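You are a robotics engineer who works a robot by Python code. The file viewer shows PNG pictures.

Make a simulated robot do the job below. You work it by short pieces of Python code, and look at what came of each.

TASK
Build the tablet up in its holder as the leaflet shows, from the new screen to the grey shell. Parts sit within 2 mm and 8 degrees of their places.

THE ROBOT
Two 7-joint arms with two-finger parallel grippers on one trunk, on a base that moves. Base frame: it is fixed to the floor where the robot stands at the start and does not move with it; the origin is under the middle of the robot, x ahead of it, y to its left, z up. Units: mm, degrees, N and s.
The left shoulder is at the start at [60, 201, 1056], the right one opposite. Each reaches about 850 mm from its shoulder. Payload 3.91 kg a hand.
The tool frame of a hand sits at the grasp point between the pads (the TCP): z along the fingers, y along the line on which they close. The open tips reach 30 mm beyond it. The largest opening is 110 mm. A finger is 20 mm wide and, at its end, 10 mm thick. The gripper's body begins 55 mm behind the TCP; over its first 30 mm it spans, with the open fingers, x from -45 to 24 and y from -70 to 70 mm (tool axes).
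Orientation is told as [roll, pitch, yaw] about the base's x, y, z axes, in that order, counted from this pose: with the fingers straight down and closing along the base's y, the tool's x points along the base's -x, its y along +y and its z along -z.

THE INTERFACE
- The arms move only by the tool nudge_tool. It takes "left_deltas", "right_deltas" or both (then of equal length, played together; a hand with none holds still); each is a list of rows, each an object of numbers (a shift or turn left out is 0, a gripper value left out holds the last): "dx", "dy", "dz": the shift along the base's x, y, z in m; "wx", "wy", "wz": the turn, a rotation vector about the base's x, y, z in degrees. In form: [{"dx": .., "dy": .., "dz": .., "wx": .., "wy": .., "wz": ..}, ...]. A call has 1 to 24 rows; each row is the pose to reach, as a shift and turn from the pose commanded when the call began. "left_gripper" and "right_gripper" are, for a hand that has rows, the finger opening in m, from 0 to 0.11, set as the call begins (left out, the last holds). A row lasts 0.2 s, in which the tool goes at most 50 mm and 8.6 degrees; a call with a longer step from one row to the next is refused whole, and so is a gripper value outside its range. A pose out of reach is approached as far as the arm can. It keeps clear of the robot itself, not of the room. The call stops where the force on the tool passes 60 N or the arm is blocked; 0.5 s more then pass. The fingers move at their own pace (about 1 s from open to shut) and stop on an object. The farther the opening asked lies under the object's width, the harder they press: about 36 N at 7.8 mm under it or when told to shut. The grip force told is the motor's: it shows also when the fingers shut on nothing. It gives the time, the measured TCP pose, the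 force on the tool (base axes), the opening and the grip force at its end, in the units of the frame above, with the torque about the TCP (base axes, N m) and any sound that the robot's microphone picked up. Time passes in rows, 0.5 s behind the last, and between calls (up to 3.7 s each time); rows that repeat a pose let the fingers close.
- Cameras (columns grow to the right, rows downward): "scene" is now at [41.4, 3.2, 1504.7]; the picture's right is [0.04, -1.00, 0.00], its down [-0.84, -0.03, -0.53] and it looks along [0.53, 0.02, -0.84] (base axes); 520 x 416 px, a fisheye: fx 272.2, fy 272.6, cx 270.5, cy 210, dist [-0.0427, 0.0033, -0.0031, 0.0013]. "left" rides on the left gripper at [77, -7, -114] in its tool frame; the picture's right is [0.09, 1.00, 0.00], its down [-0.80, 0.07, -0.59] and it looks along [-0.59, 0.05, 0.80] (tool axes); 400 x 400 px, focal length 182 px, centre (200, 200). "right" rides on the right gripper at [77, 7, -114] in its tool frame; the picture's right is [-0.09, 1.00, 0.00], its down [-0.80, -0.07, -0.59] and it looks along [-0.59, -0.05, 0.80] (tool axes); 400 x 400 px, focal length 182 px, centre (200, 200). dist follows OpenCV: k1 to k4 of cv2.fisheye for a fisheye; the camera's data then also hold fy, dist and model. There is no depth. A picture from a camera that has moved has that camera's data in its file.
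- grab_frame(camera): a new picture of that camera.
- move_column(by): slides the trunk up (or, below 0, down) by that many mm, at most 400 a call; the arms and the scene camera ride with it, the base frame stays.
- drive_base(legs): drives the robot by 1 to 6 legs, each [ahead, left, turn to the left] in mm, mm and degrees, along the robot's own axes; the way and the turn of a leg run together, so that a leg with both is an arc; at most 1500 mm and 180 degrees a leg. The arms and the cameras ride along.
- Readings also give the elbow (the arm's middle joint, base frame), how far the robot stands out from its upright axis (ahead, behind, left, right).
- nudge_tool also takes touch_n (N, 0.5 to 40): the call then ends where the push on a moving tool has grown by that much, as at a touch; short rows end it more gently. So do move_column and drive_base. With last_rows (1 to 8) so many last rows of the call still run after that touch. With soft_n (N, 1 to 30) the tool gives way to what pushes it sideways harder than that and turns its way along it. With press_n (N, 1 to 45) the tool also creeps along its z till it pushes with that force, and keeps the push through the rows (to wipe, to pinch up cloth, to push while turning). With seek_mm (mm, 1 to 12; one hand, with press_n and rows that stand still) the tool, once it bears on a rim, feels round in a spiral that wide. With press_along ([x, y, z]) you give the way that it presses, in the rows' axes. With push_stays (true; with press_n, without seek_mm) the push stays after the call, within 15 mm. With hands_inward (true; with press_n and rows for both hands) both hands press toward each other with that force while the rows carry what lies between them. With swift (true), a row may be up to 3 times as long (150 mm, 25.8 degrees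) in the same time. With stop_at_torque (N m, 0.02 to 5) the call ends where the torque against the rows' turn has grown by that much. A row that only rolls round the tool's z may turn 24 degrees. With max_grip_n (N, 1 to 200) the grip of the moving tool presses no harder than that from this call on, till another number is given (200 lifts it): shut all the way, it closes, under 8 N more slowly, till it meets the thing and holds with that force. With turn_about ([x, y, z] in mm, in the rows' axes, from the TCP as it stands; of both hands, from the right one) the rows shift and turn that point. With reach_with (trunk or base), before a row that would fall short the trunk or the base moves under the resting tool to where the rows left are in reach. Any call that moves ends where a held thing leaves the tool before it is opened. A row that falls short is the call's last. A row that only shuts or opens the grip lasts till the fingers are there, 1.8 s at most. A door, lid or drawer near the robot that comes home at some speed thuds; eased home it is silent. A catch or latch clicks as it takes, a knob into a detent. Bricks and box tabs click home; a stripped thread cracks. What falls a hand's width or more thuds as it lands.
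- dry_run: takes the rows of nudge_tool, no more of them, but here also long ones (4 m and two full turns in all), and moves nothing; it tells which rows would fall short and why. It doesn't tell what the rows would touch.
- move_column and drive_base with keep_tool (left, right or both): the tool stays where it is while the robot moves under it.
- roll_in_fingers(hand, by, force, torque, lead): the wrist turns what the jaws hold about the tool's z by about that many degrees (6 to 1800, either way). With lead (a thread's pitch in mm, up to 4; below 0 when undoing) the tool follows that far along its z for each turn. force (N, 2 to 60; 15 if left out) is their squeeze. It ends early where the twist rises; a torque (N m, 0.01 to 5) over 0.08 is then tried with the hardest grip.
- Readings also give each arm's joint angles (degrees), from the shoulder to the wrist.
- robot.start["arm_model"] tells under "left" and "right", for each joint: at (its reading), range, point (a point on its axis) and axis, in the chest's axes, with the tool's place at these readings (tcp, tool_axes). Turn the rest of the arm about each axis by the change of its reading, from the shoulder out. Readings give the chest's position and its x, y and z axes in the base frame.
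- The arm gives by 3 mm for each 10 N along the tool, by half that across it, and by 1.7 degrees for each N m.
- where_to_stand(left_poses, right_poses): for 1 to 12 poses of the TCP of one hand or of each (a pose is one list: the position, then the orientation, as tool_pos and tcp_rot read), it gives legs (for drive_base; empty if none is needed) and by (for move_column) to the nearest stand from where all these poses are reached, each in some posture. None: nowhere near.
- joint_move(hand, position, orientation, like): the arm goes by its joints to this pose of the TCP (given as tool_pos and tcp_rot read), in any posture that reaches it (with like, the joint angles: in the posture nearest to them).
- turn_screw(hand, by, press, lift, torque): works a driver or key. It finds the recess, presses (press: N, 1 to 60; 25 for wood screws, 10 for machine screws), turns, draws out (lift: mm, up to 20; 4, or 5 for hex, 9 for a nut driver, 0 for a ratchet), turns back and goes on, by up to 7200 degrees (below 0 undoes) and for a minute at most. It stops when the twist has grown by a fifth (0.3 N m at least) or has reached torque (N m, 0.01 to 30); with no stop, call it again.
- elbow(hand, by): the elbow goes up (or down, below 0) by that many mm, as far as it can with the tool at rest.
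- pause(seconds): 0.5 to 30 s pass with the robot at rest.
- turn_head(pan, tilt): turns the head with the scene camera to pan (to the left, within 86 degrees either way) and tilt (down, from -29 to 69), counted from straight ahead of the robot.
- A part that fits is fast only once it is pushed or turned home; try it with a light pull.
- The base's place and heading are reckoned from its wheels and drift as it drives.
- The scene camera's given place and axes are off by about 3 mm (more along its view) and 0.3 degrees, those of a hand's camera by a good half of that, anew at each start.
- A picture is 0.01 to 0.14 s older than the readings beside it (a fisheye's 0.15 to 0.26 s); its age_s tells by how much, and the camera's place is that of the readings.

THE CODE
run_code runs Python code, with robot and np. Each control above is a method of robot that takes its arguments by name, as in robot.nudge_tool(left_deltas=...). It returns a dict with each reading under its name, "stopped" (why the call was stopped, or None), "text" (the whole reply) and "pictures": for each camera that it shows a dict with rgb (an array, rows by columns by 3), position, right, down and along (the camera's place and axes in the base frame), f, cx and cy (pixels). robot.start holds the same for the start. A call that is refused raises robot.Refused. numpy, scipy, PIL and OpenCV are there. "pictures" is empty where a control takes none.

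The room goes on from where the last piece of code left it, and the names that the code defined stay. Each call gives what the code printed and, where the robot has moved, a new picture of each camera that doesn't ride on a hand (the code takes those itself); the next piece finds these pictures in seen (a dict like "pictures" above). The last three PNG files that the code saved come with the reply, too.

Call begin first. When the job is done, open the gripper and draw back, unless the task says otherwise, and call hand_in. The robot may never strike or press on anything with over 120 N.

Request:
begin()

```text
The code runs in /workdir/runs/start0.
t: 0.0
left_tool_pos: [415.2, 328.8, 1119.2]
left_tcp_rot: [0.0, 0.1, 0.0]
left_wrist_force: [0.3, 1.3, -0.6]
left_ft_torque: [-0.03, -0.01, -0.03]
left_opening: 109.9
left_finger_force: 0.0
left_joint angles: [4.2, 7.7, -0.2, 89.5, -20.2, 81.7, -1.7]
left_elbow: [102.3, 318.3, 1369.0]
right_tool_pos: [373.4, -52.4, 1157.0]
right_tcp_rot: [0.0, 0.0, -0.1]
right_wrist_force: [0.5, -0.1, 1.0]
right_ft_torque: [-0.04, 0.01, 0.0]
right_opening: 110.0
right_finger_force: 0.2
right_joint angles: [-21.7, 17.5, 21.0, 89.5, -20.8, 88.3, 45.8]
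right_elbow: [153.1, -275.4, 1372.0]
trunk travel left (down, up): [-500.0, 90.0]
robot x, y, heading: [-1.3, 1.9, 0.2]
stands out: [460.0, 287.0, 399.0, 352.0]
chest position: [1.1, -0.3, 1055.8]
chest axes: [[1.0, 0.0, -0.0014], [0.0, 1.0, -0.0005], [0.0014, 0.0005, 1.0]]
head pan, tilt: [2.0, 57.6]
at 0 s; pictures: scene
```

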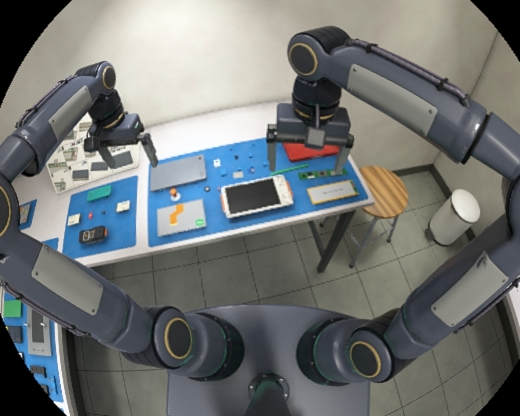

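```python
from PIL import Image
import cv2, json
print({k:v for k,v in robot.start.items() if k not in ('pictures','text')})
def save(p,name,s=2):
    im=Image.fromarray(p['rgb']); im=im.resize((im.width*s,im.height*s),Image.LANCZOS); im.save(name)
for c in ['left','right','scene']:
    r=robot.grab_frame(camera=c)
    p=r['pictures'][c]
    print({k:v for k,v in p.items() if k!='rgb'})
    save(p,c+'.png',3 if c!='scene' else 3)
```

```text
{'stopped': None, 't': 0.0, 'left_tool_pos': [415.2, 328.8, 1119.2], 'left_tcp_rot': [0.0, 0.1, 0.0], 'left_wrist_force': [0.3, 1.3, -0.6], 'left_ft_torque': [-0.03, -0.01, -0.03], 'left_opening': 109.9, 'left_finger_force': 0.0, 'left_joint angles': [4.2, 7.7, -0.2, 89.5, -20.2, 81.7, -1.7], 'left_elbow': [102.3, 318.3, 1369.0], 'right_tool_pos': [373.4, -52.4, 1157.0], 'right_tcp_rot': [0.0, 0.0, -0.1], 'right_wrist_force': [0.5, -0.1, 1.0], 'right_ft_torque': [-0.04, 0.01, 0.0], 'right_opening': 110.0, 'right_finger_force': 0.2, 'right_joint angles': [-21.7, 17.5, 21.0, 89.5, -20.8, 88.3, 45.8], 'right_elbow': [153.1, -275.4, 1372.0], 'trunk travel left (down, up)': [-500.0, 90.0], 'robot x, y, heading': [-1.3, 1.9, 0.2], 'stands out': [460.0, 287.0, 399.0, 352.0], 'chest position': [1.1, -0.3, 1055.8], 'chest axes': [[1.0, 0.0, -0.0014], [0.0, 1.0, -0.0005], [0.0014, 0.0005, 1.0]], 'head pan, tilt': [2.0, 57.6], 'arm_model': {'left': {'at': [4.21, 7.66, -0.23, 89.54, -20.18, 81.69, -1.7], 'range': [[-129.0, 129.0], [-84.0, 118.0], [-147.0, 147.0], [2.0, 152.0], [-164.0, 164.0], [-115.0, 115.0], [-172.0, 172.0]], 'point': [[58.7, 145.8, -150.8], [58.5, 200.9, 0.4], [71.8, 236.2, 94.5], [103.0, 318.7, 314.1], [201.8, 321.6, 299.8], [411.7, 327.9, 269.5], [411.8, 327.9, 199.5]], 'axis': [[-0.0013, 0.3424, 0.9396], [-0.073, 0.937, -0.3416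], [-0.1316, -0.3486, -0.928], [-0.0771, 0.9369, -0.341], [-0.9893, -0.0294, 0.1427], [-0.0297, 0.9996, 0.0004], [-0.0018, -0.0005, 1.0]], 'slides': [False, False, False, False, False, False, False], 'tcp': [412.0, 328.0, 64.5], 'tool_axes': [[-1.0, 0.0, -0.0018], [0.0, 1.0, 0.0005], [0.0018, 0.0005, -1.0]]}, 'right': {'at': [-21.69, 17.48, 21.03, 89.53, -20.83, 88.33, 45.83], 'range': [[-129.0, 129.0], [-84.0, 118.0], [-147.0, 147.0], [2.0, 152.0], [-164.0, 164.0], [-115.0, 115.0], [-172.0, 172.0]], 'point': [[58.7, -146.7, -151.0], [58.5, -202.0, 0.2], [86.7, -224.6, 94.9], [152.4, -277.4, 316.0], [222.0, -205.9, 313.3], [369.8, -53.8, 307.5], [370.0, -53.8, 237.5]], 'axis': [[0.0013, 0.3434, -0.9392], [-0.37, 0.8727, 0.3186], [0.2778, -0.2233, 0.9344], [-0.6635, 0.6588, 0.3547], [0.697, 0.7166, -0.0272], [-0.7169, 0.6972, -0.0009], [0.002, 0.0008, -1.0]], 'slides': [False, False, False, False, False, False, False], 'tcp': [370.3, -53.7, 102.5], 'tool_axes': [[-1.0, 0.0005, -0.002], [0.0005, 1.0, 0.0008], [0.002, 0.0008, -1.0]]}}}
{'position': array([ 337.6,  321.9, 1233.7]), 'right': array([-8.720e-02,  9.962e-01, -9.000e-04]), 'down': array([0.8013, 0.0707, 0.594 ]), 'along': array([ 0.5918,  0.0511, -0.8045]), 'f': 181.9, 'cx': 200.0, 'cy': 200.0, 'age_s': 0.04}
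{'position': array([ 296.6,  -45. , 1272.4]), 'right': array([ 8.840e-02,  9.961e-01, -8.000e-04]), 'down': array([ 0.8012, -0.0707,  0.5942]), 'along': array([ 0.5919, -0.0532, -0.8043]), 'f': 181.9, 'cx': 200.0, 'cy': 200.0, 'age_s': 0.049}
{'position': array([  41.4,    3.2, 1504.7]), 'right': array([ 3.560e-02, -9.994e-01,  5.000e-04]), 'down': array([-0.8445, -0.0304, -0.5347]), 'along': array([ 0.5344,  0.0187, -0.845 ]), 'f': 272.2, 'cx': 270.5, 'cy': 210.0, 'fy': 272.6, 'dist': array([-0.0427,  0.0033, -0.0031,  0.0013]), 'model': 'fisheye', 'age_s': 0.239}
at 0 s; pictures: left.png, right.png, scene.png
```

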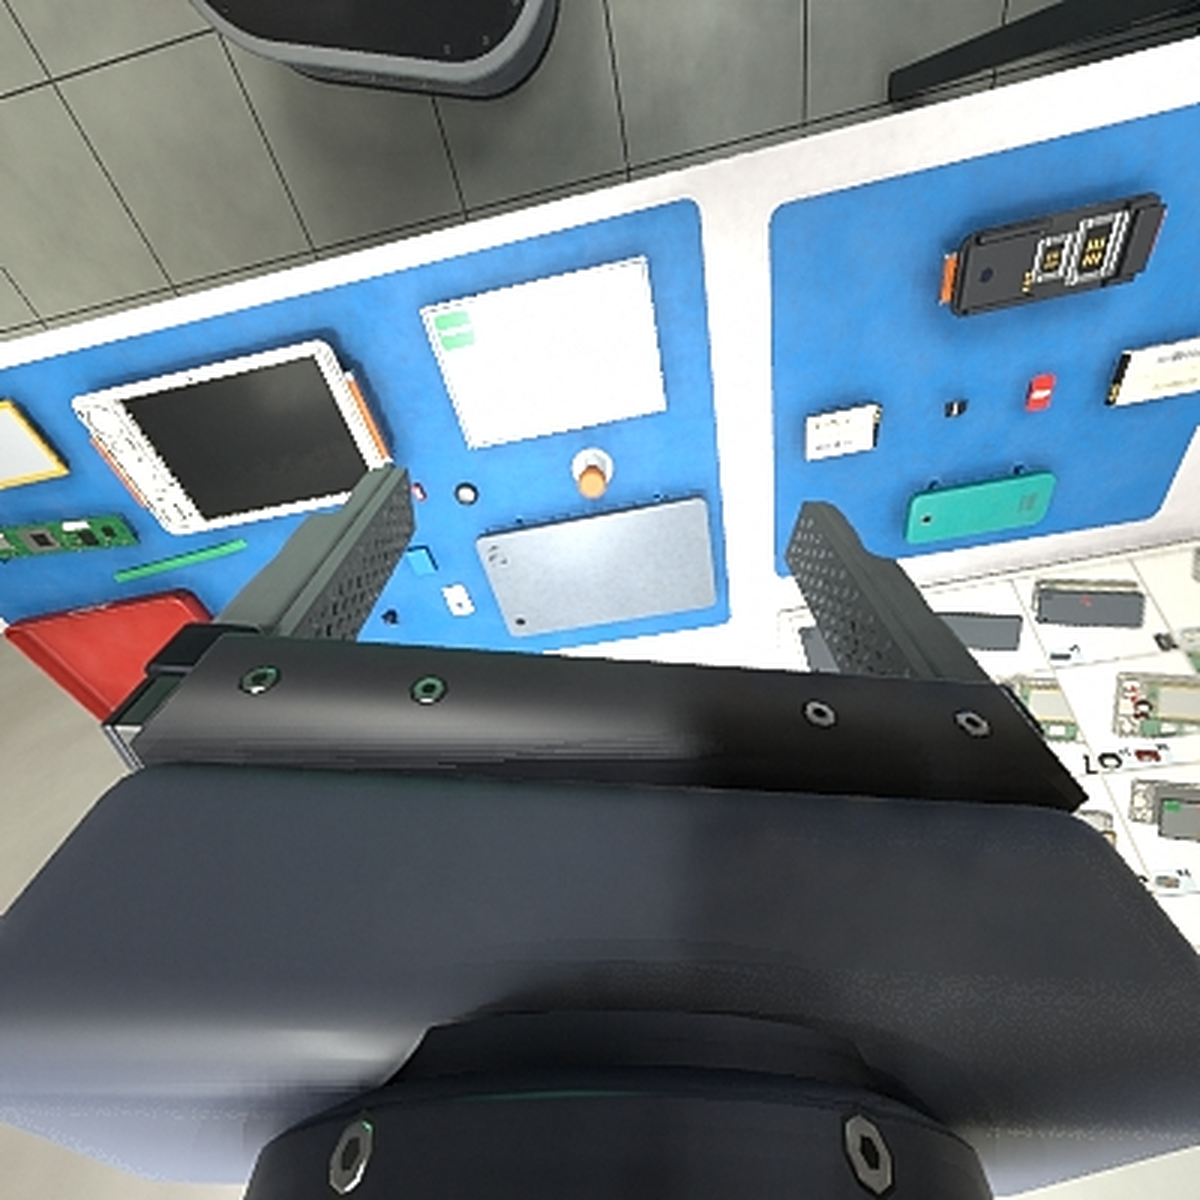

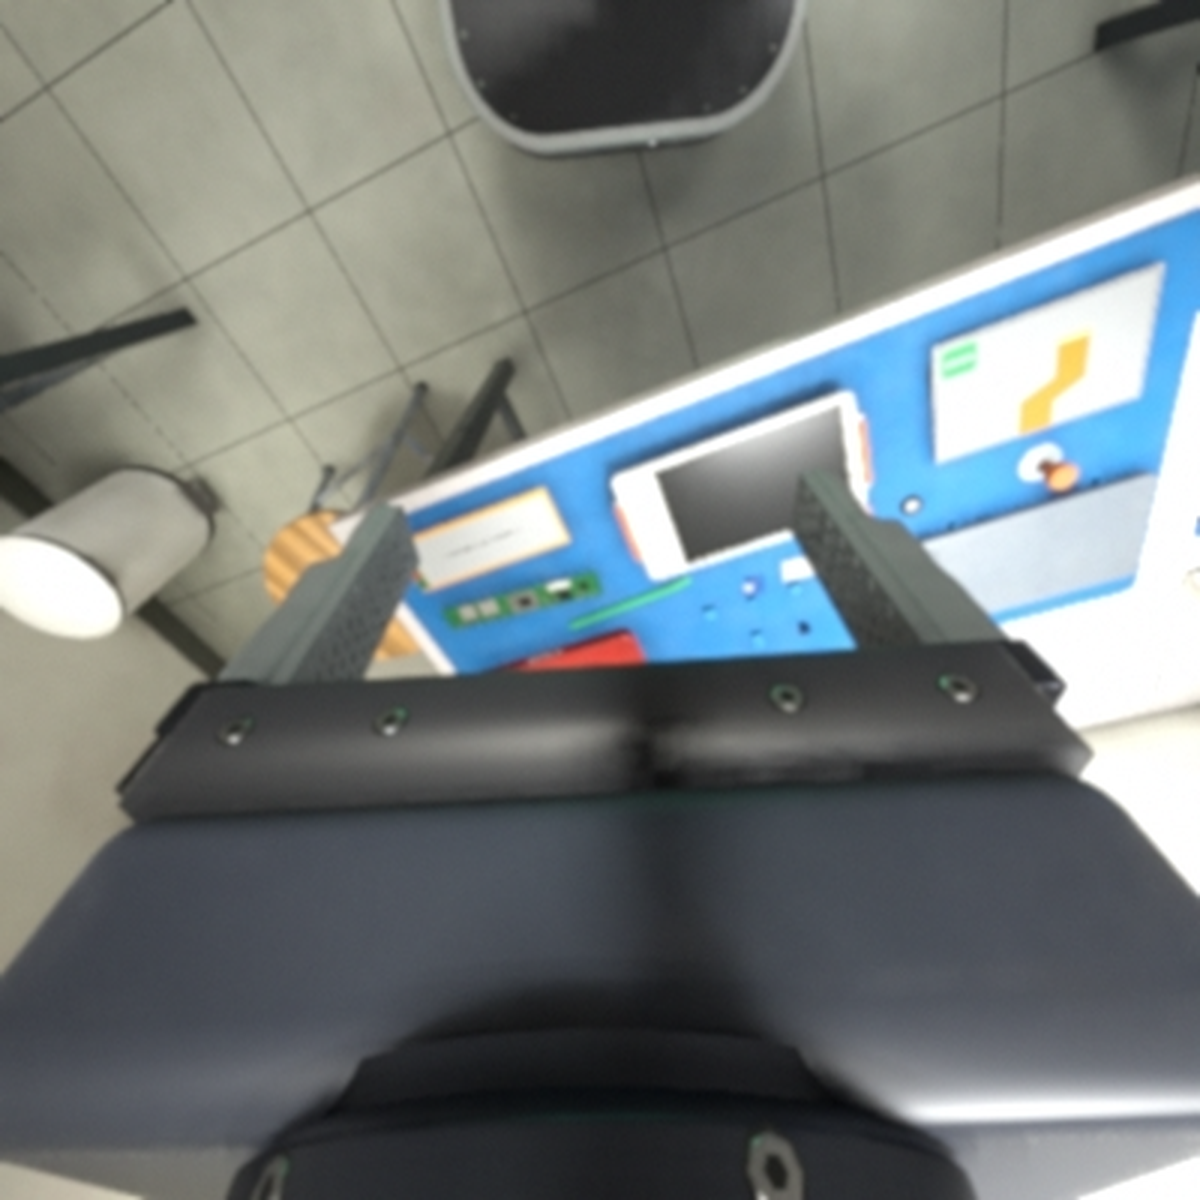

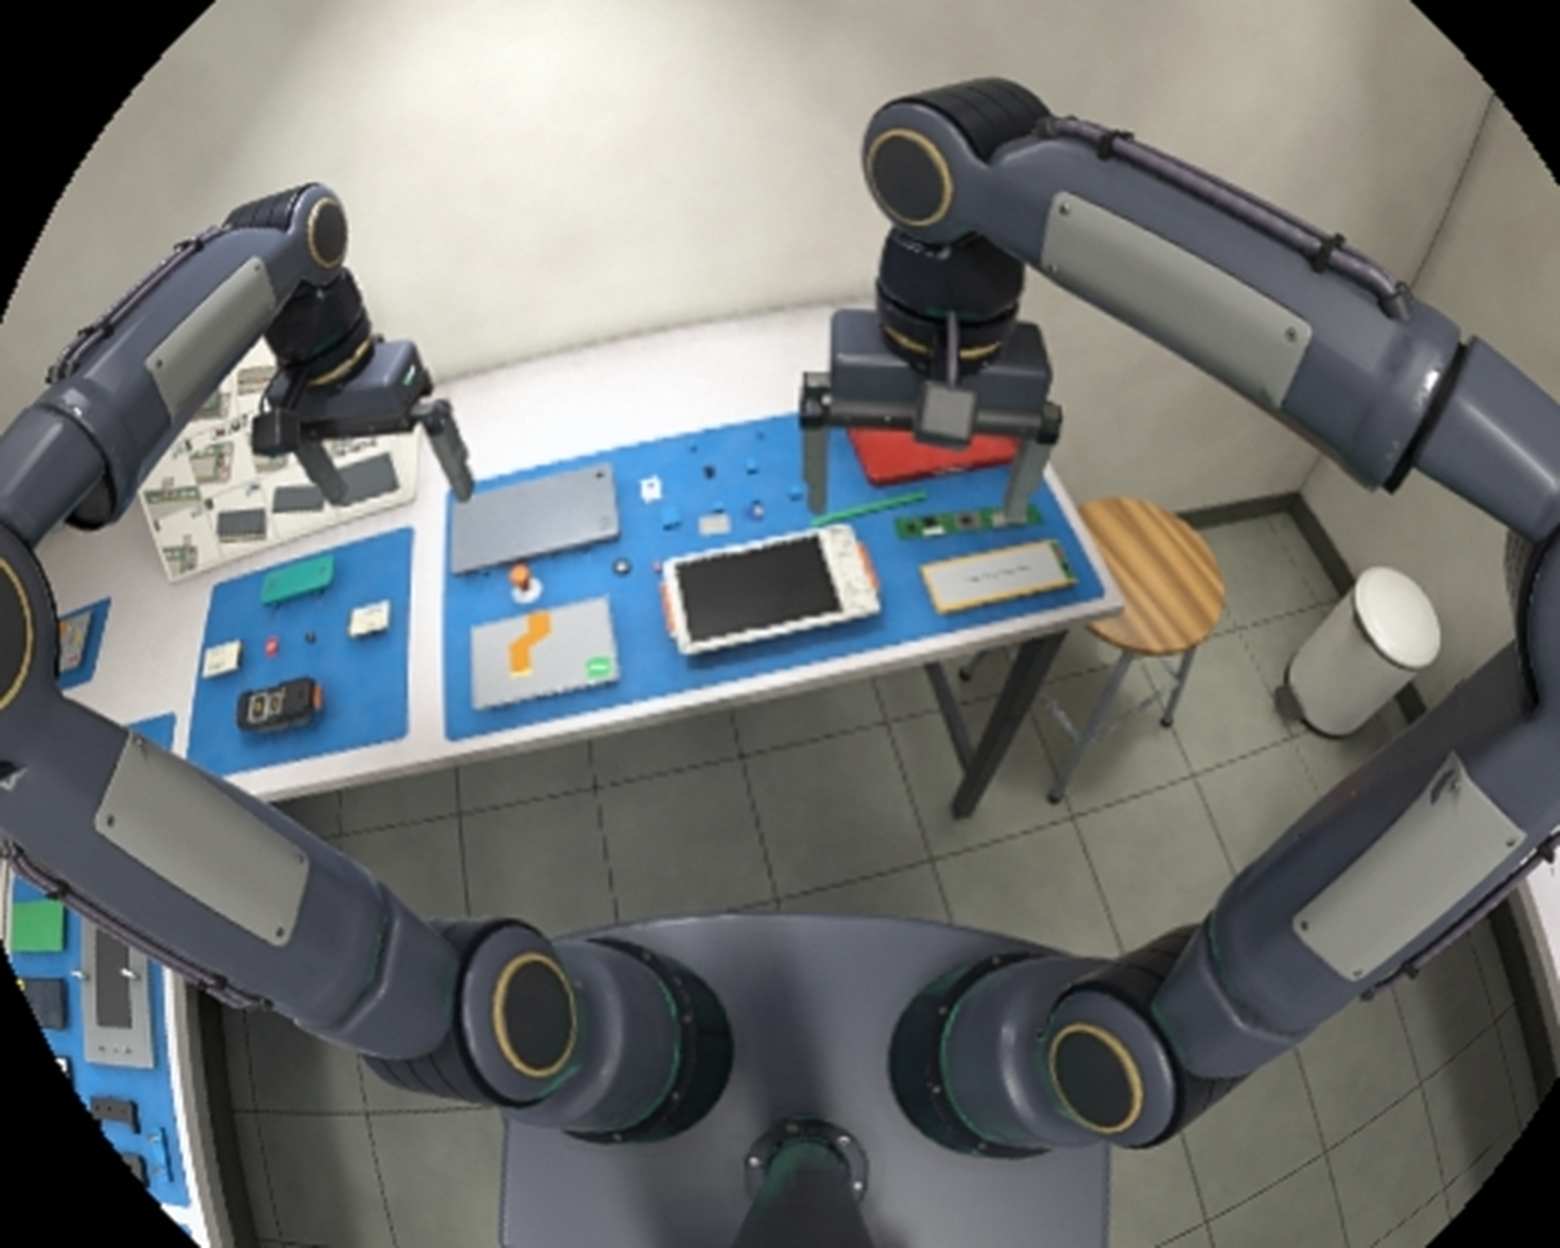

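```python
from scipy.spatial.transform import Rotation as Rot
def grab(c):
    return robot.grab_frame(camera=c)['pictures'][c]
def ray(p,u,v):
    if p.get('model')=='fisheye':
        K=np.array([[p['f'],0,p['cx']],[0,p['fy'],p['cy']],[0,0,1.]])
        x,y=cv2.fisheye.undistortPoints(np.array([[[u,v]]],float),K,np.array(p['dist'],float))[0,0]
    else:
        x=(u-p['cx'])/p['f']; y=(v-p['cy'])/p['f']
    d=x*np.array(p['right'])+y*np.array(p['down'])+np.array(p['along'])
    return np.array(p['position'],float),d/np.linalg.norm(d)
def proj(p,P):
    P=np.asarray(P,float); sh=P.shape[:-1]
    Q=P.reshape(-1,3)-np.array(p['position'])
    x=Q@np.array(p['right']);y=Q@np.array(p['down']);z=Q@np.array(p['along'])
    if p.get('model')=='fisheye':
        r=np.hypot(x,y); th=np.arctan2(r,z); k=p['dist']
        td=th*(1+k[0]*th**2+k[1]*th**4+k[2]*th**6+k[3]*th**8)
        s=td/np.maximum(r,1e-9)
        u=p['f']*x*s+p['cx']; v=p['fy']*y*s+p['cy']
    else:
        z=np.where(z<1e-3,1e-3,z)
        u=p['f']*x/z+p['cx']; v=p['f']*y/z+p['cy']
    return np.stack([u,v],-1).reshape(sh+(2,))
def tri(obs):
    A=np.zeros((3,3));b=np.zeros(3);rs=[]
    for p,u,v in obs:
        o,d=ray(p,u,v); M=np.eye(3)-np.outer(d,d); A+=M;b+=M@o; rs.append((o,M))
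    X=np.linalg.solve(A,b)
    return X,[round(float(np.linalg.norm(M@(X-o))),2) for o,M in rs]
def onz(p,u,v,z):
    o,d=ray(p,u,v); return o+d*(z-o[2])/d[2]
L0=grab('left');R0=grab('right');S0=grab('scene')
f=lambda a:(a[0]/3-.33,a[1]/3-.33)
for n,l,r,s in [('newscr corner near-right',(421,307),(931,346),(620,677)),('newscr near-left',(646,256),(1165,262),(472,709)),('newscr far right',(473,448),(937,464),(609,597)),('cup knob',(592,482),(1062,476),(519,575)),('mat corner',(697,200),None,(447,741)),('holder near right',(70,398),(610,475),(880,612))]:
    o=[(L0,*f(l)),(S0,*f(s))]+([(R0,*f(r))] if r else [])
    print(n,tri(o))
```

```text
newscr corner near-right (array([411.1823726 , 203.47192148, 816.97295433]), [3.73, 4.59, 3.09])
newscr near-left (array([367.69315022, 353.09490569, 818.812438  ]), [2.66, 3.62, 3.15])
newscr far right (array([509.04700447, 233.39038109, 814.59547834]), [3.91, 2.79, 1.61])
cup knob (array([519.41610544, 330.36620667, 836.77304411]), [3.62, 3.94, 2.67])
mat corner (array([334.31488684, 379.87104879, 814.22577278]), [1.31, 1.31])
holder near right (array([488.69319756, -51.00562343, 831.08377719]), [2.32, 4.12, 3.63])
at 0 s; pictures: none, as the robot has not moved
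```

```python
from PIL import ImageDraw
def ortho(p,c,z,w,h,res,ang=0,name=None,grid=None,interp=cv2.INTER_CUBIC):
    # picture up = +x' ; picture left = +y' ; axes turned by ang about z; c centre in base
    a=np.radians(ang); ex=np.array([np.cos(a),np.sin(a),0]); ey=np.array([-np.sin(a),np.cos(a),0])
    W=int(w/res);H=int(h/res)
    jj,ii=np.meshgrid(np.arange(W),np.arange(H))
    P=np.array([c[0],c[1],z])+(-(ii-H/2)*res)[...,None]*ex+(-(jj-W/2)*res)[...,None]*ey
    uv=proj(p,P).astype(np.float32)
    im=cv2.remap(p['rgb'],uv[...,0],uv[...,1],interp)
    im=Image.fromarray(im)
    if grid:
        d=ImageDraw.Draw(im)
        cx=np.dot([c[0],c[1],0],ex); cy=np.dot([c[0],c[1],0],ey)
        for gx in np.arange(np.ceil((cx-h/2)/grid)*grid,cx+h/2,grid):
            i=H/2-(gx-cx)/res; d.line([(0,i),(12,i)],fill=(255,255,0)); d.text((14,i-5),'%g'%gx,fill=(255,255,0))
            for gy in np.arange(np.ceil((cy-w/2)/grid)*grid,cy+w/2,grid):
                j=W/2-(gy-cy)/res; d.line([(j-3,i),(j+3,i)],fill=(255,0,255)); d.line([(j,i-3),(j,i+3)],fill=(255,0,255))
        for gy in np.arange(np.ceil((cy-w/2)/grid)*grid,cy+w/2,grid):
            j=W/2-(gy-cy)/res; d.line([(j,0),(j,12)],fill=(255,255,0)); d.text((j-8,14),'%g'%gy,fill=(255,255,0))
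    if name: im.save(name)
    return im
ortho(S0,(450,250),812,1500,900,1,0,'o.png',100)
```

```text
at 0 s; pictures: o.png
```

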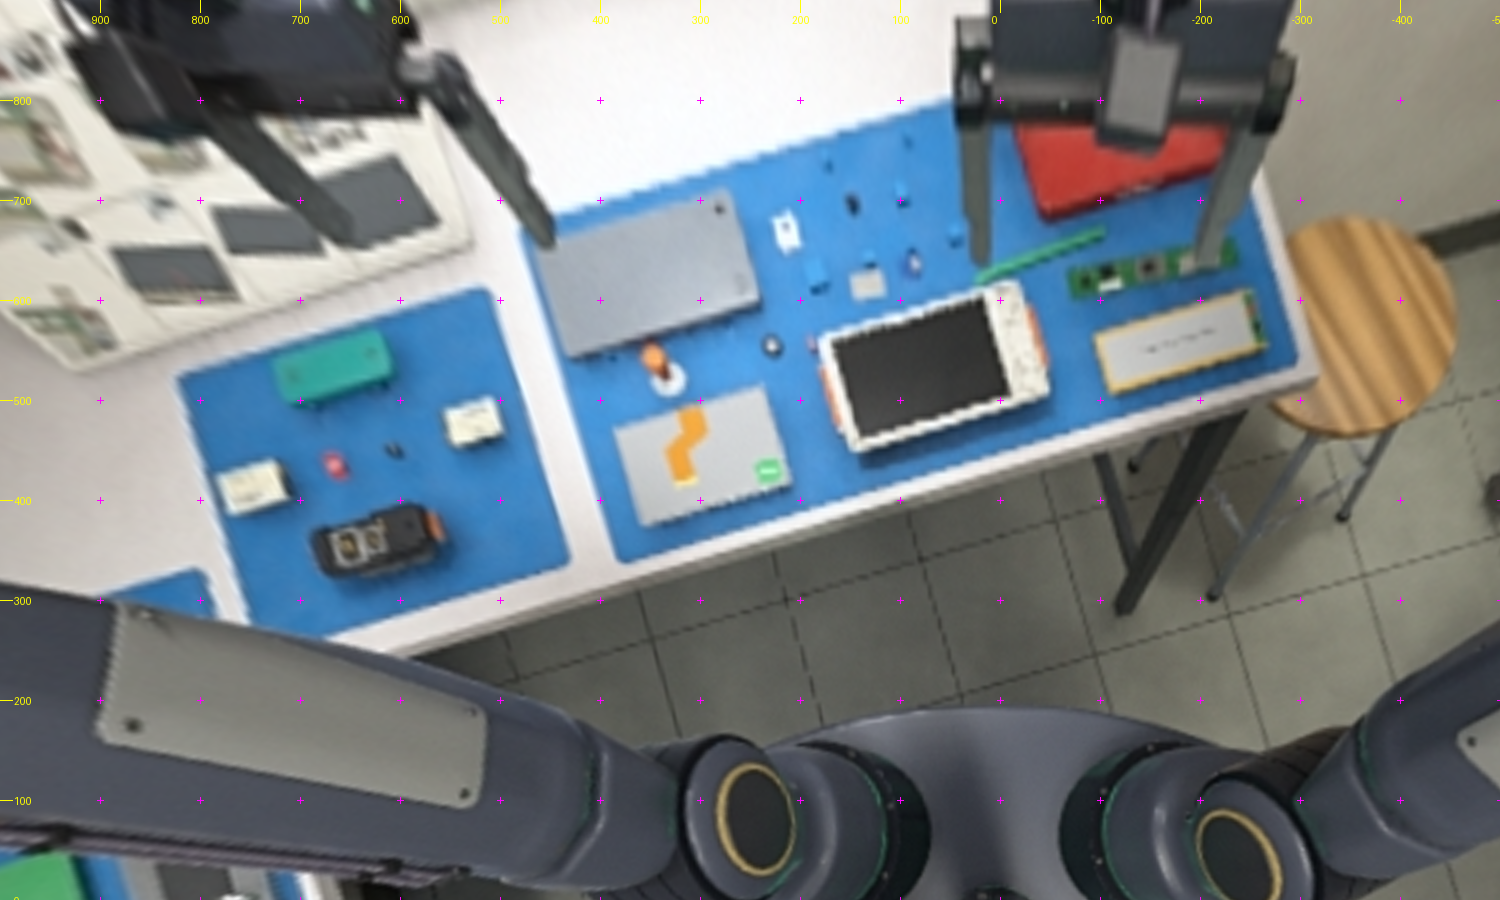

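```python
r=robot.turn_head(pan=45,tilt=45); print(r['text'])
S1=grab('scene'); save(S1,'s1.png',3)
r=robot.turn_head(pan=80,tilt=60)
S2=grab('scene'); save(S2,'s2.png',2)
r=robot.turn_head(pan=35,tilt=45)
```

```text
t: 1.5
left_tool_pos: [415.4, 328.4, 1119.4]
left_tcp_rot: [-0.1, 0.1, 0.0]
left_wrist_force: [-0.6, 0.0, 0.2]
left_ft_torque: [-0.02, 0.02, 0.03]
left_opening: 109.9
left_finger_force: 0.0
left_joint angles: [4.2, 7.7, -0.2, 89.5, -20.2, 81.8, -1.6]
left_elbow: [102.3, 318.3, 1369.0]
right_tool_pos: [373.5, -52.2, 1156.8]
right_tcp_rot: [0.0, 0.1, -0.1]
right_wrist_force: [-0.3, -0.8, -0.1]
right_ft_torque: [0.0, 0.02, -0.01]
right_opening: 110.0
right_finger_force: 0.1
right_joint angles: [-21.7, 17.6, 21.0, 89.5, -20.8, 88.4, 45.8]
right_elbow: [155.3, -273.5, 1373.0]
trunk travel left (down, up): [-500.0, 90.0]
robot x, y, heading: [-1.3, 1.9, 0.2]
stands out: [461.0, 287.0, 399.0, 351.0]
chest position: [1.1, -0.2, 1055.8]
chest axes: [[1.0, 0.0, -0.0014], [0.0, 1.0, -0.0005], [0.0014, 0.0005, 1.0]]
head pan, tilt: [45.0, 45.1]
at 4 s; pictures: scene, s1.png, s2.png
```

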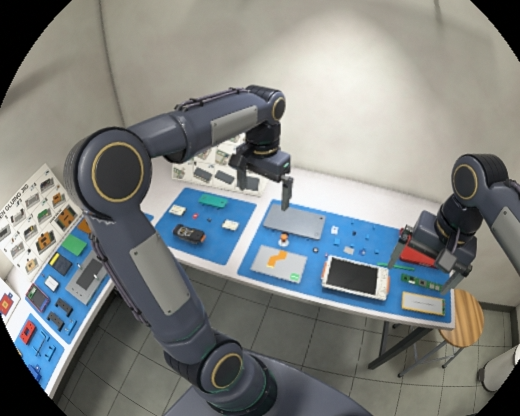

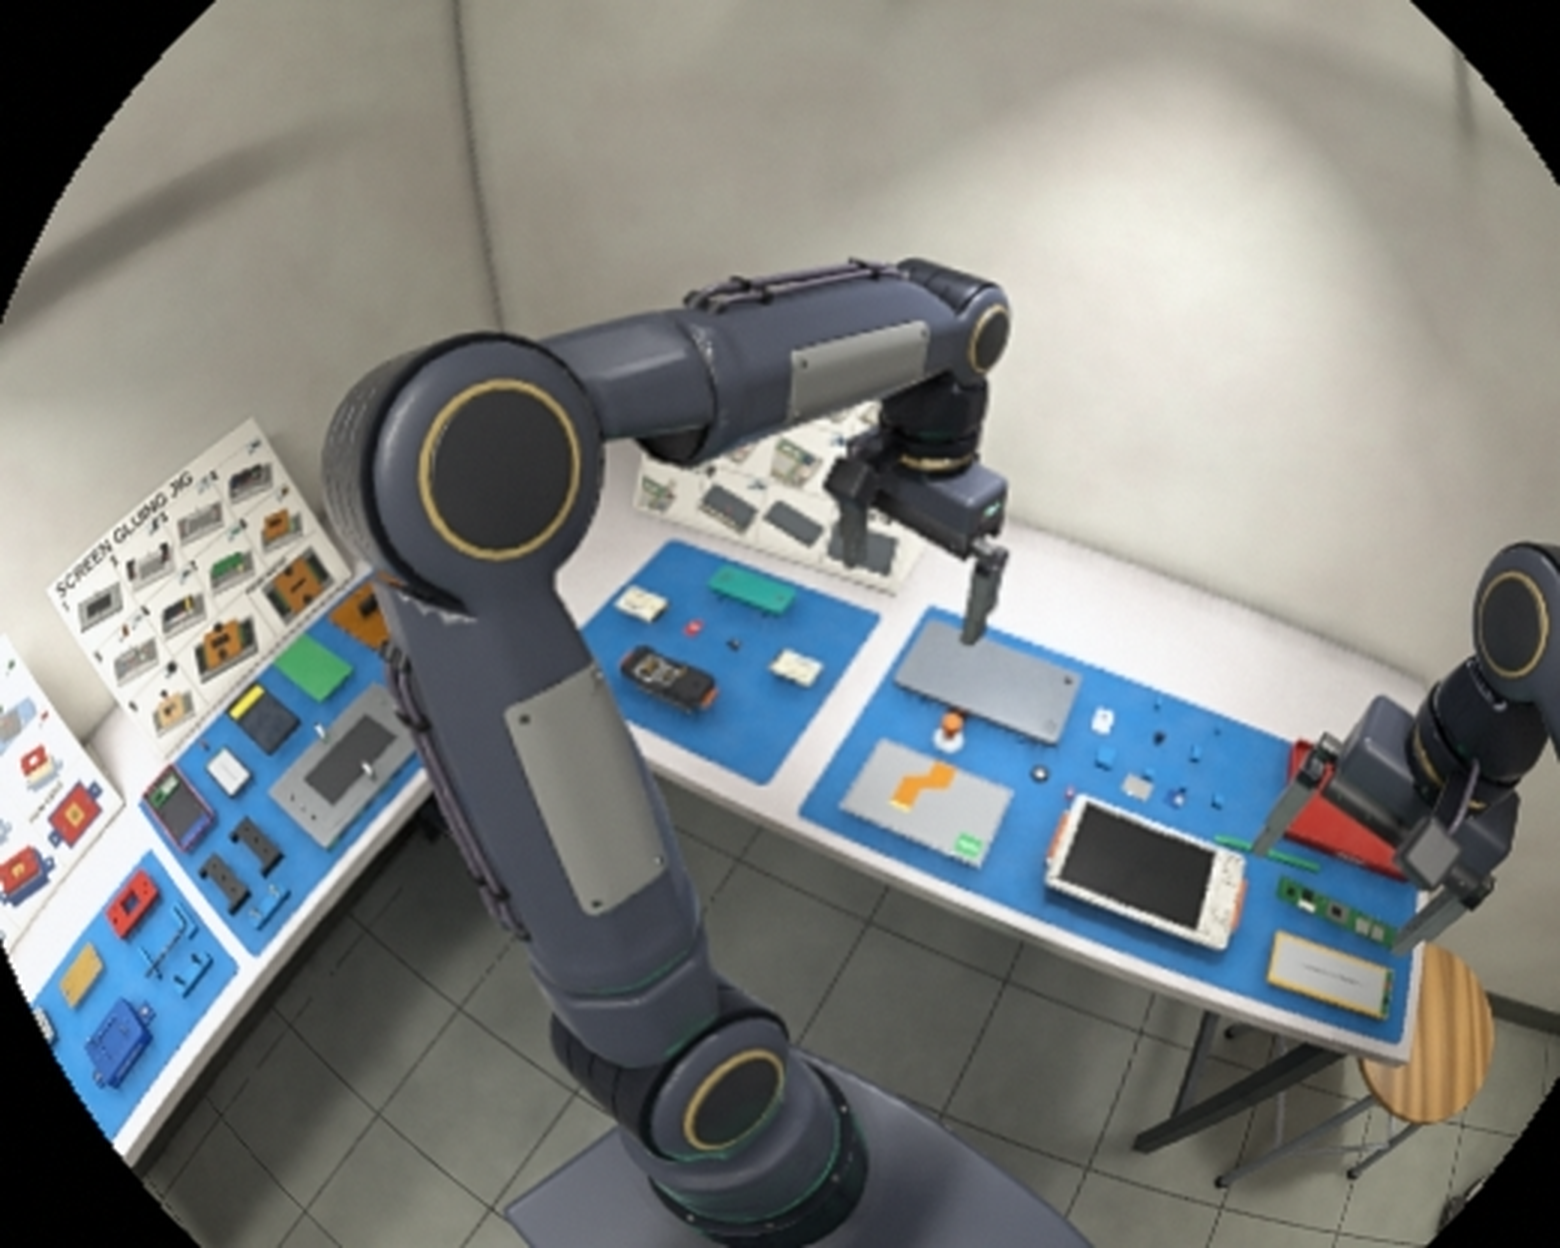

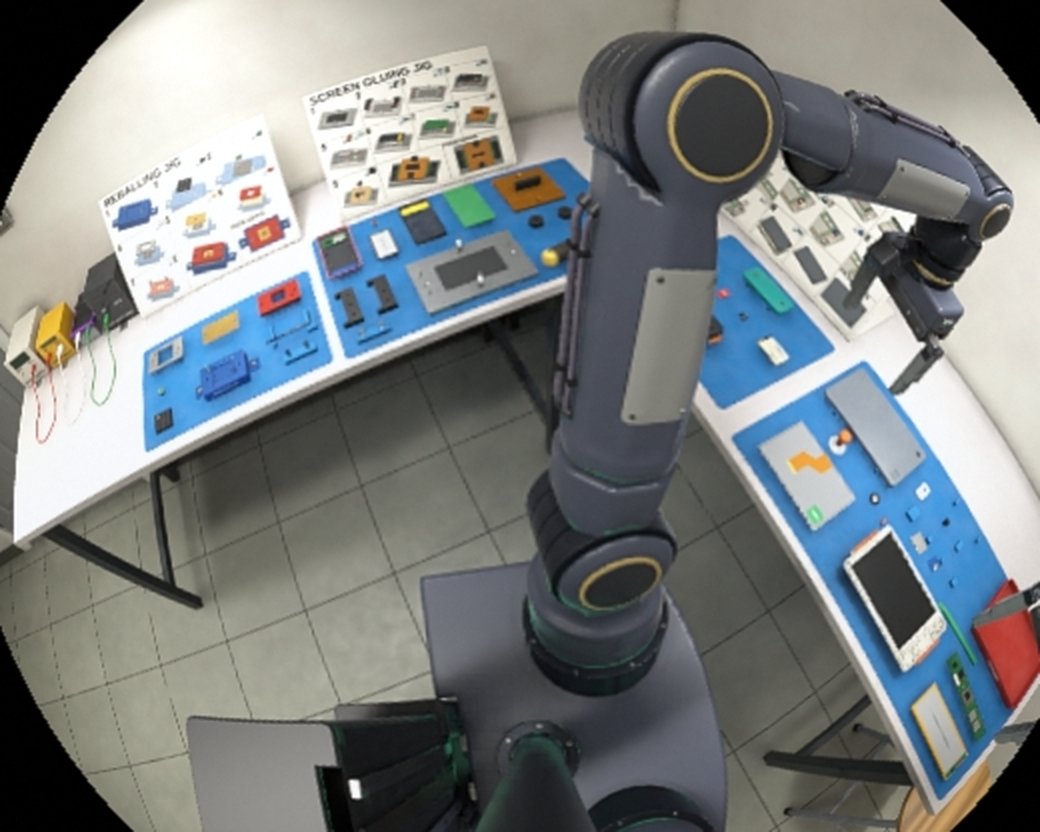

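```python
R0m=np.diag([-1.,1,-1])
def rpy2R(rpy): return Rot.from_euler('xyz',rpy,degrees=True).as_matrix()@R0m
def R2rpy(R): return Rot.from_matrix(R@R0m).as_euler('xyz',degrees=True)
ST={}
def upd(r):
    global ST
    ST=r; return r
def state():
    return upd(robot.grab_frame(camera='left'))
def pose(h='left',r=None):
    r=r or ST
    return np.array(r[h+'_tool_pos'],float),rpy2R(r[h+'_tcp_rot'])
def brief(r,h='left'):
    s='t=%.0f pos %s rot %s F %s T %s open %s grip %s stop=%s'%(r['t'],r[h+'_tool_pos'],r[h+'_tcp_rot'],r[h+'_wrist_force'],r[h+'_ft_torque'],r[h+'_opening'],r[h+'_finger_force'],r['stopped'])
    known=('t:','left_','right_','trunk travel','robot x','stands out','chest ','head pan')
    ex=[l for l in r['text'].split('\n') if l.strip() and not l.startswith(known)]
    print(s,'|'.join(ex))
def mkrow(d,w=(0,0,0)):
    return dict(dx=float(d[0])/1000,dy=float(d[1])/1000,dz=float(d[2])/1000,wx=float(w[0]),wy=float(w[1]),wz=float(w[2]))
def rows_to(d,w,step=35,astep=7,hold=1):
    n=max(1,int(np.ceil(max(np.linalg.norm(d)/step,np.linalg.norm(w)/astep))))
    return [mkrow(np.array(d)*(i+1)/n,np.array(w)*(i+1)/n) for i in range(n)]+[mkrow(d,w)]*hold
def nudge(rows,h='left',grip=None,quiet=False,**kw):
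    a={h+'_deltas':rows}
    if grip is not None: a[h+'_gripper']=grip/1000
    r=upd(robot.nudge_tool(**a,**kw))
    if not quiet: brief(r,h)
    return r
def goto(P,R=None,h='left',grip=None,step=35,astep=7,hold=1,quiet=False,**kw):
    state()
    for it in range(6):
        p,Rc=pose(h)
        d=np.array(P,float)-p
        w=np.zeros(3) if R is None else Rot.from_matrix(R@Rc.T).as_rotvec(degrees=True)
        n=max(np.linalg.norm(d)/step,np.linalg.norm(w)/astep)
        if n>22:
            k=22/n; r=nudge(rows_to(d*k*.999,w*k*.999,step,astep,0),h,grip,True,**kw)
            if r['stopped']: break
        else:
            r=nudge(rows_to(d,w,step,astep,hold),h,grip,True,**kw); break
    if not quiet: brief(r,h)
    return r
def dry(P,R,h='left'):
    state(); p,Rc=pose(h)
    r=robot.dry_run(**{h+'_deltas':[mkrow(np.array(P)-p,Rot.from_matrix(R@Rc.T).as_rotvec(degrees=True))]})
    print(r['text'][:600])
def up(p,name,s=3,crop=None):
    im=Image.fromarray(p['rgb'])
    if crop: im=im.crop(crop)
    im=im.rotate(180).resize((im.width*s,im.height*s),Image.LANCZOS); im.save(name)
Rl=rpy2R([0,-45,30])
dry([450,560,1080],Rl)
```

```text
Traceback (most recent call last):
  File "code5", line 53, in <module>
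    dry([450,560,1080],Rl)
    ~~~^^^^^^^^^^^^^^^^^^^
  File "code5", line 45, in dry
    state(); p,Rc=pose(h)
                  ~~~~^^^
  File "code5", line 13, in pose
    return np.array(r[h+'_tool_pos'],float),rpy2R(r[h+'_tcp_rot'])
                    ~^^^^^^^^^^^^^^^
KeyError: 'left_tool_pos'
at 4 s; pictures: none, as the robot has not moved
```

```python
r=robot.grab_frame(camera='left'); print(r.keys(), r['text'])
def state():
    return upd(robot.pause(seconds=0.5))
dry([450,560,1080],Rl)
print(Rl)
```

```text
dict_keys(['stopped', 'text', 'taken', 'pictures']) taken
every row is in reach
[[-6.12372436e-01 -5.00000000e-01  6.12372436e-01]
 [-3.53553391e-01  8.66025404e-01  3.53553391e-01]
 [-7.07106781e-01  2.77555756e-17 -7.07106781e-01]]
at 5 s; pictures: scene
```

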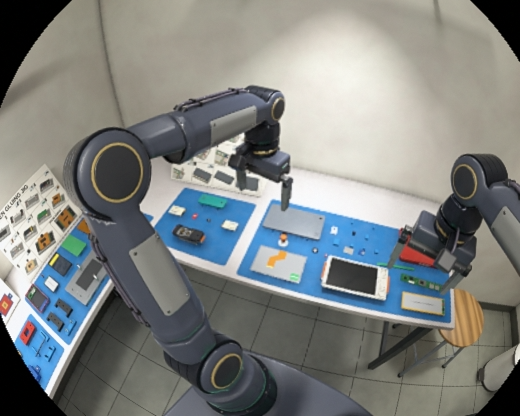

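```python
goto([450,560,1080],Rl)
L1=grab('left'); up(L1,'l.png',3)
```

```text
t=8 pos [448.1, 559.7, 1077.6] rot [0.2, -45.0, 29.8] F [-1.1, -0.2, 1.2] T [0.01, 0.02, 0.03] open 109.9 grip 0.0 stop=None left joints allow a turn about the tool's z of: [170.0, -240.0]
at 8 s; pictures: scene, l.png
```

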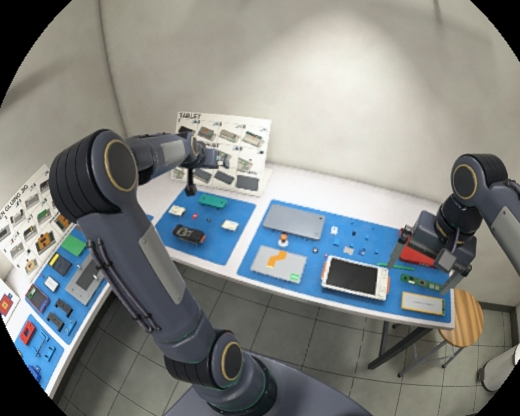

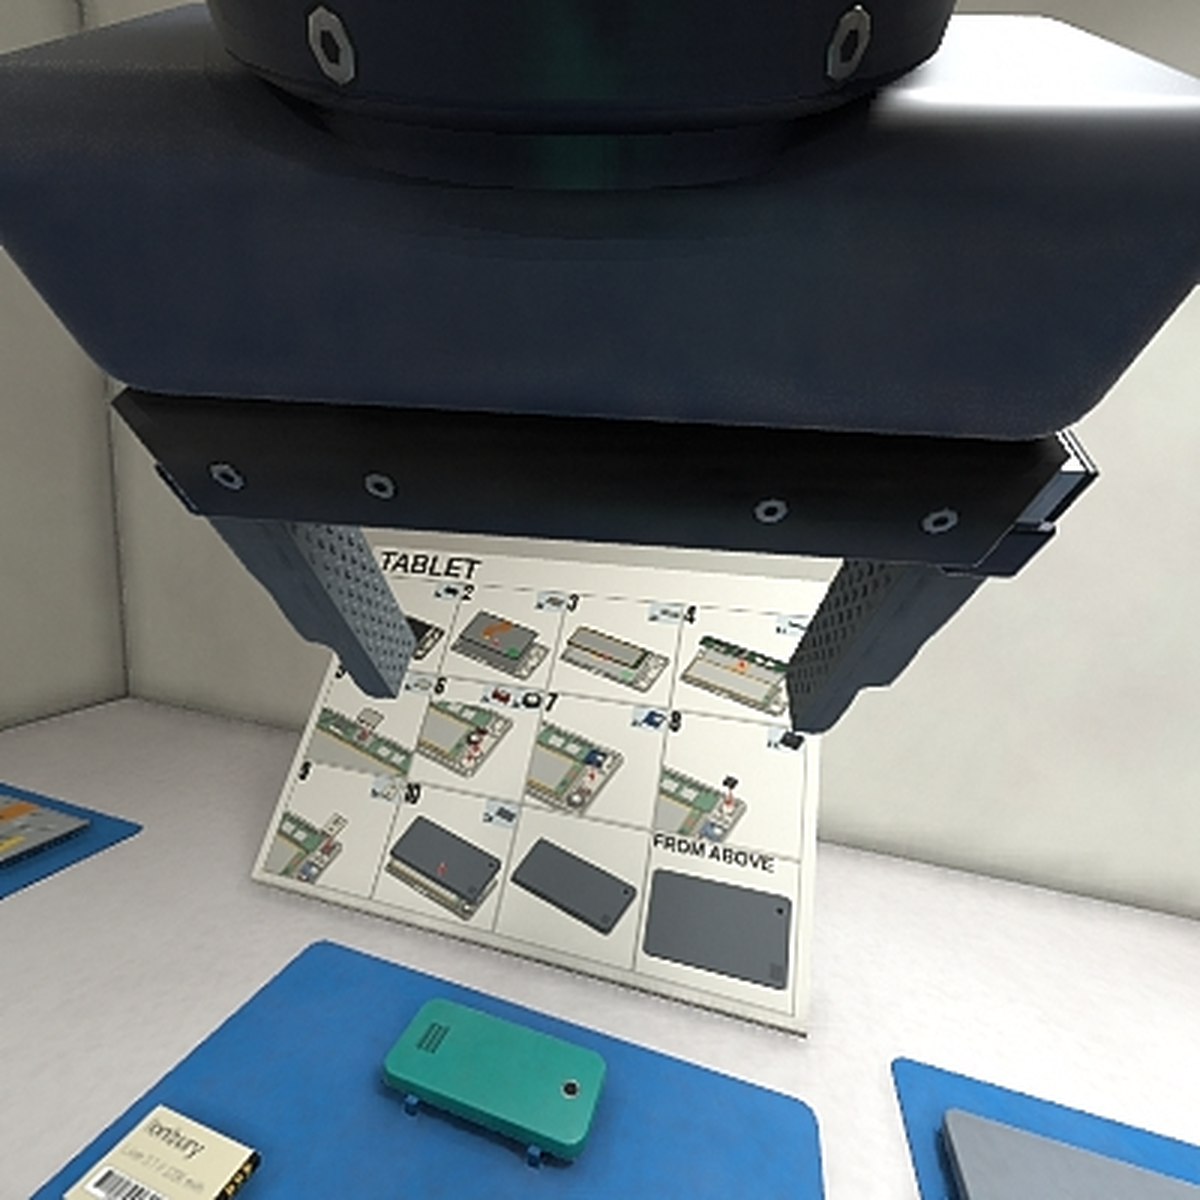

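```python
S3=grab('scene')
im=Image.fromarray(S3['rgb']).crop((150,95,290,215)).resize((1120,960),Image.LANCZOS); im.save('s3.png')
def un(u,v,s=3): return 399-((u+.5)/s-.5),399-((v+.5)/s-.5)
for n,q in [('BL',(251,877)),('BR',(806,1031))]:
    print(n,onz(L1,*un(*q),812))
```

```text
BL [516.05208579 909.43281421 812.        ]
BR [644.41666837 523.91031886 812.        ]
at 8 s; pictures: s3.png
```

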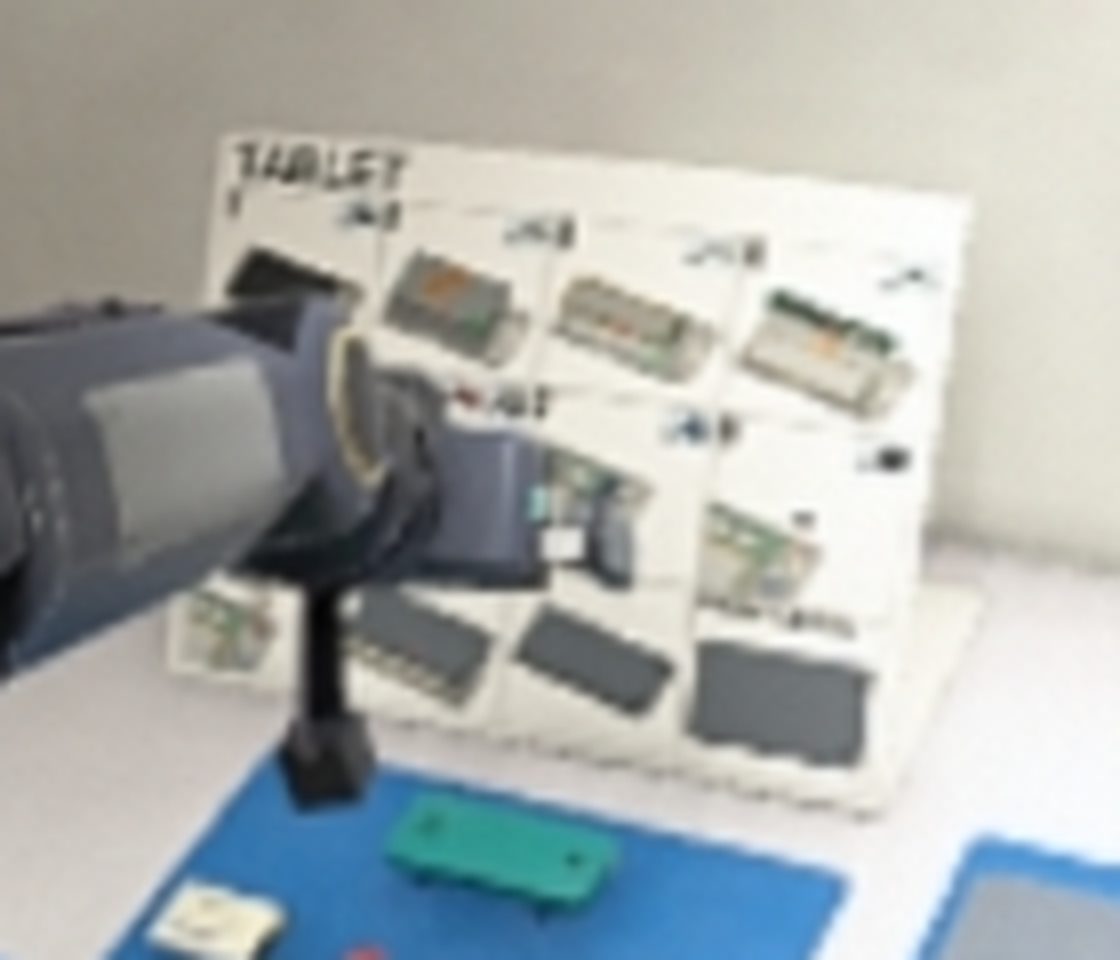

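```python
def sc(u,v): return 150+(u+.5)/8-.5,95+(v+.5)/8-.5
pts=[]
for n,l,s in [('2',(467,593),(391,215)),('3',(573,603),(566,232)),('4',(690,615),(754,252)),('8',(676,721),(728,430)),('7',(551,703),(541,404)),('T',(386,560),(247,163)),('BR',(806,1031),(882,812)),('BL',(251,877),(166,668)),('cam8',(730,782),(805,518))]:
    X,e=tri([(L1,*un(*l)),(S3,*sc(*s))]); print(n,X.round(1),e); pts.append(X)
pts=np.array(pts); c=pts.mean(0); n=np.linalg.svd(pts-c)[2][2]; n*=np.sign(n[2]); print(c,n,(pts-c)@n)
```

```text
2 [ 704.4  882.8 1022.7] [2.63, 2.63]
3 [ 728.3  772.9 1026.8] [3.93, 3.93]
4 [ 754.2  670.3 1029.4] [4.82, 4.82]
8 [706.8 653.5 955.3] [5.1, 5.1]
7 [686.1 760.7 947.8] [4.9, 4.9]
T [ 680.   974.  1046.8] [1.37, 1.37]
BR [647.6 524.9 814.8] [4.33, 4.33]
BL [551.2 984.2 765.3] [5.56, 5.56]
cam8 [701.2 604.3 924.3] [5.05, 5.05]
[684.40567896 758.63203581 948.12896474] [-0.87000284 -0.16444553  0.46481472] [-3.14182852 -3.94555539 -8.38002234  1.15818681 -2.02767413 14.3160478
  8.49945654 -6.14104641 -0.33756436]
at 8 s; pictures: none, as the robot has not moved
```

```python
a=ortho(S2,(150,450),812,1500,1300,1.5,16.4,'o.png',100)
a=ortho(S2,(0,200),0,1800,1500,2,16.4,'o2.png',100)
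```

```text
at 8 s; pictures: o.png, o2.png
```

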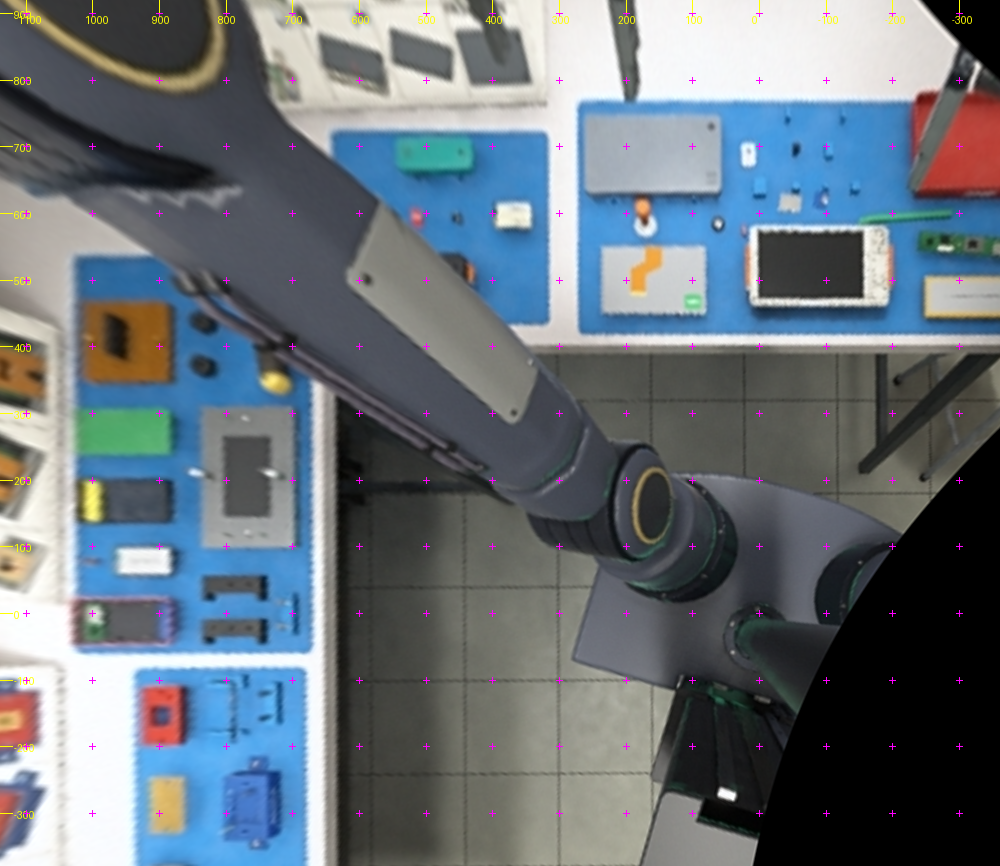

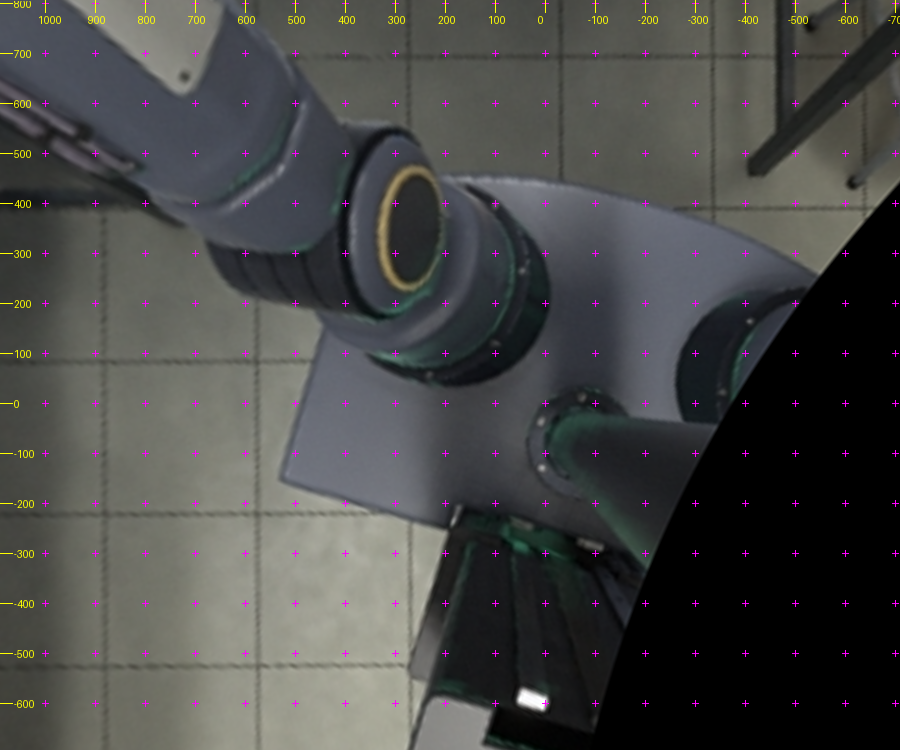

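```python
r=upd(robot.drive_base(legs=[[0,0,16.2],[120,250,0]])); print(r['text'])
L2=grab('left'); up(L2,'l.png',3)
```

```text
t: 11.5
left_tool_pos: [325.9, 932.1, 1076.8]
left_tcp_rot: [0.3, -44.9, 45.5]
left_wrist_force: [-0.3, -0.1, -0.2]
left_ft_torque: [-0.01, 0.02, -0.01]
left_opening: 109.9
left_finger_force: 0.1
left_joint angles: [24.9, 6.0, -15.0, 99.4, -7.2, 17.8, -10.8]
left_elbow: [47.4, 618.2, 1366.7]
right_tool_pos: [420.5, 322.3, 1157.0]
right_tcp_rot: [-0.1, 0.2, 15.8]
right_wrist_force: [0.4, -0.2, -0.2]
right_ft_torque: [-0.02, 0.03, 0.04]
right_opening: 110.0
right_finger_force: 0.0
right_joint angles: [-21.7, 17.6, 21.0, 89.4, -20.9, 88.4, 45.8]
right_elbow: [269.2, 47.6, 1372.8]
trunk travel left (down, up): [-500.0, 90.0]
robot x, y, heading: [45.3, 272.3, 15.6]
stands out: [506.0, 287.0, 630.0, 350.0]
chest position: [48.2, 272.3, 1055.9]
chest axes: [[0.9623, 0.2721, -0.0015], [-0.2721, 0.9623, -0.0011], [0.0012, 0.0015, 1.0]]
head pan, tilt: [35.0, 45.0]
at 12 s; pictures: scene, l.png
```

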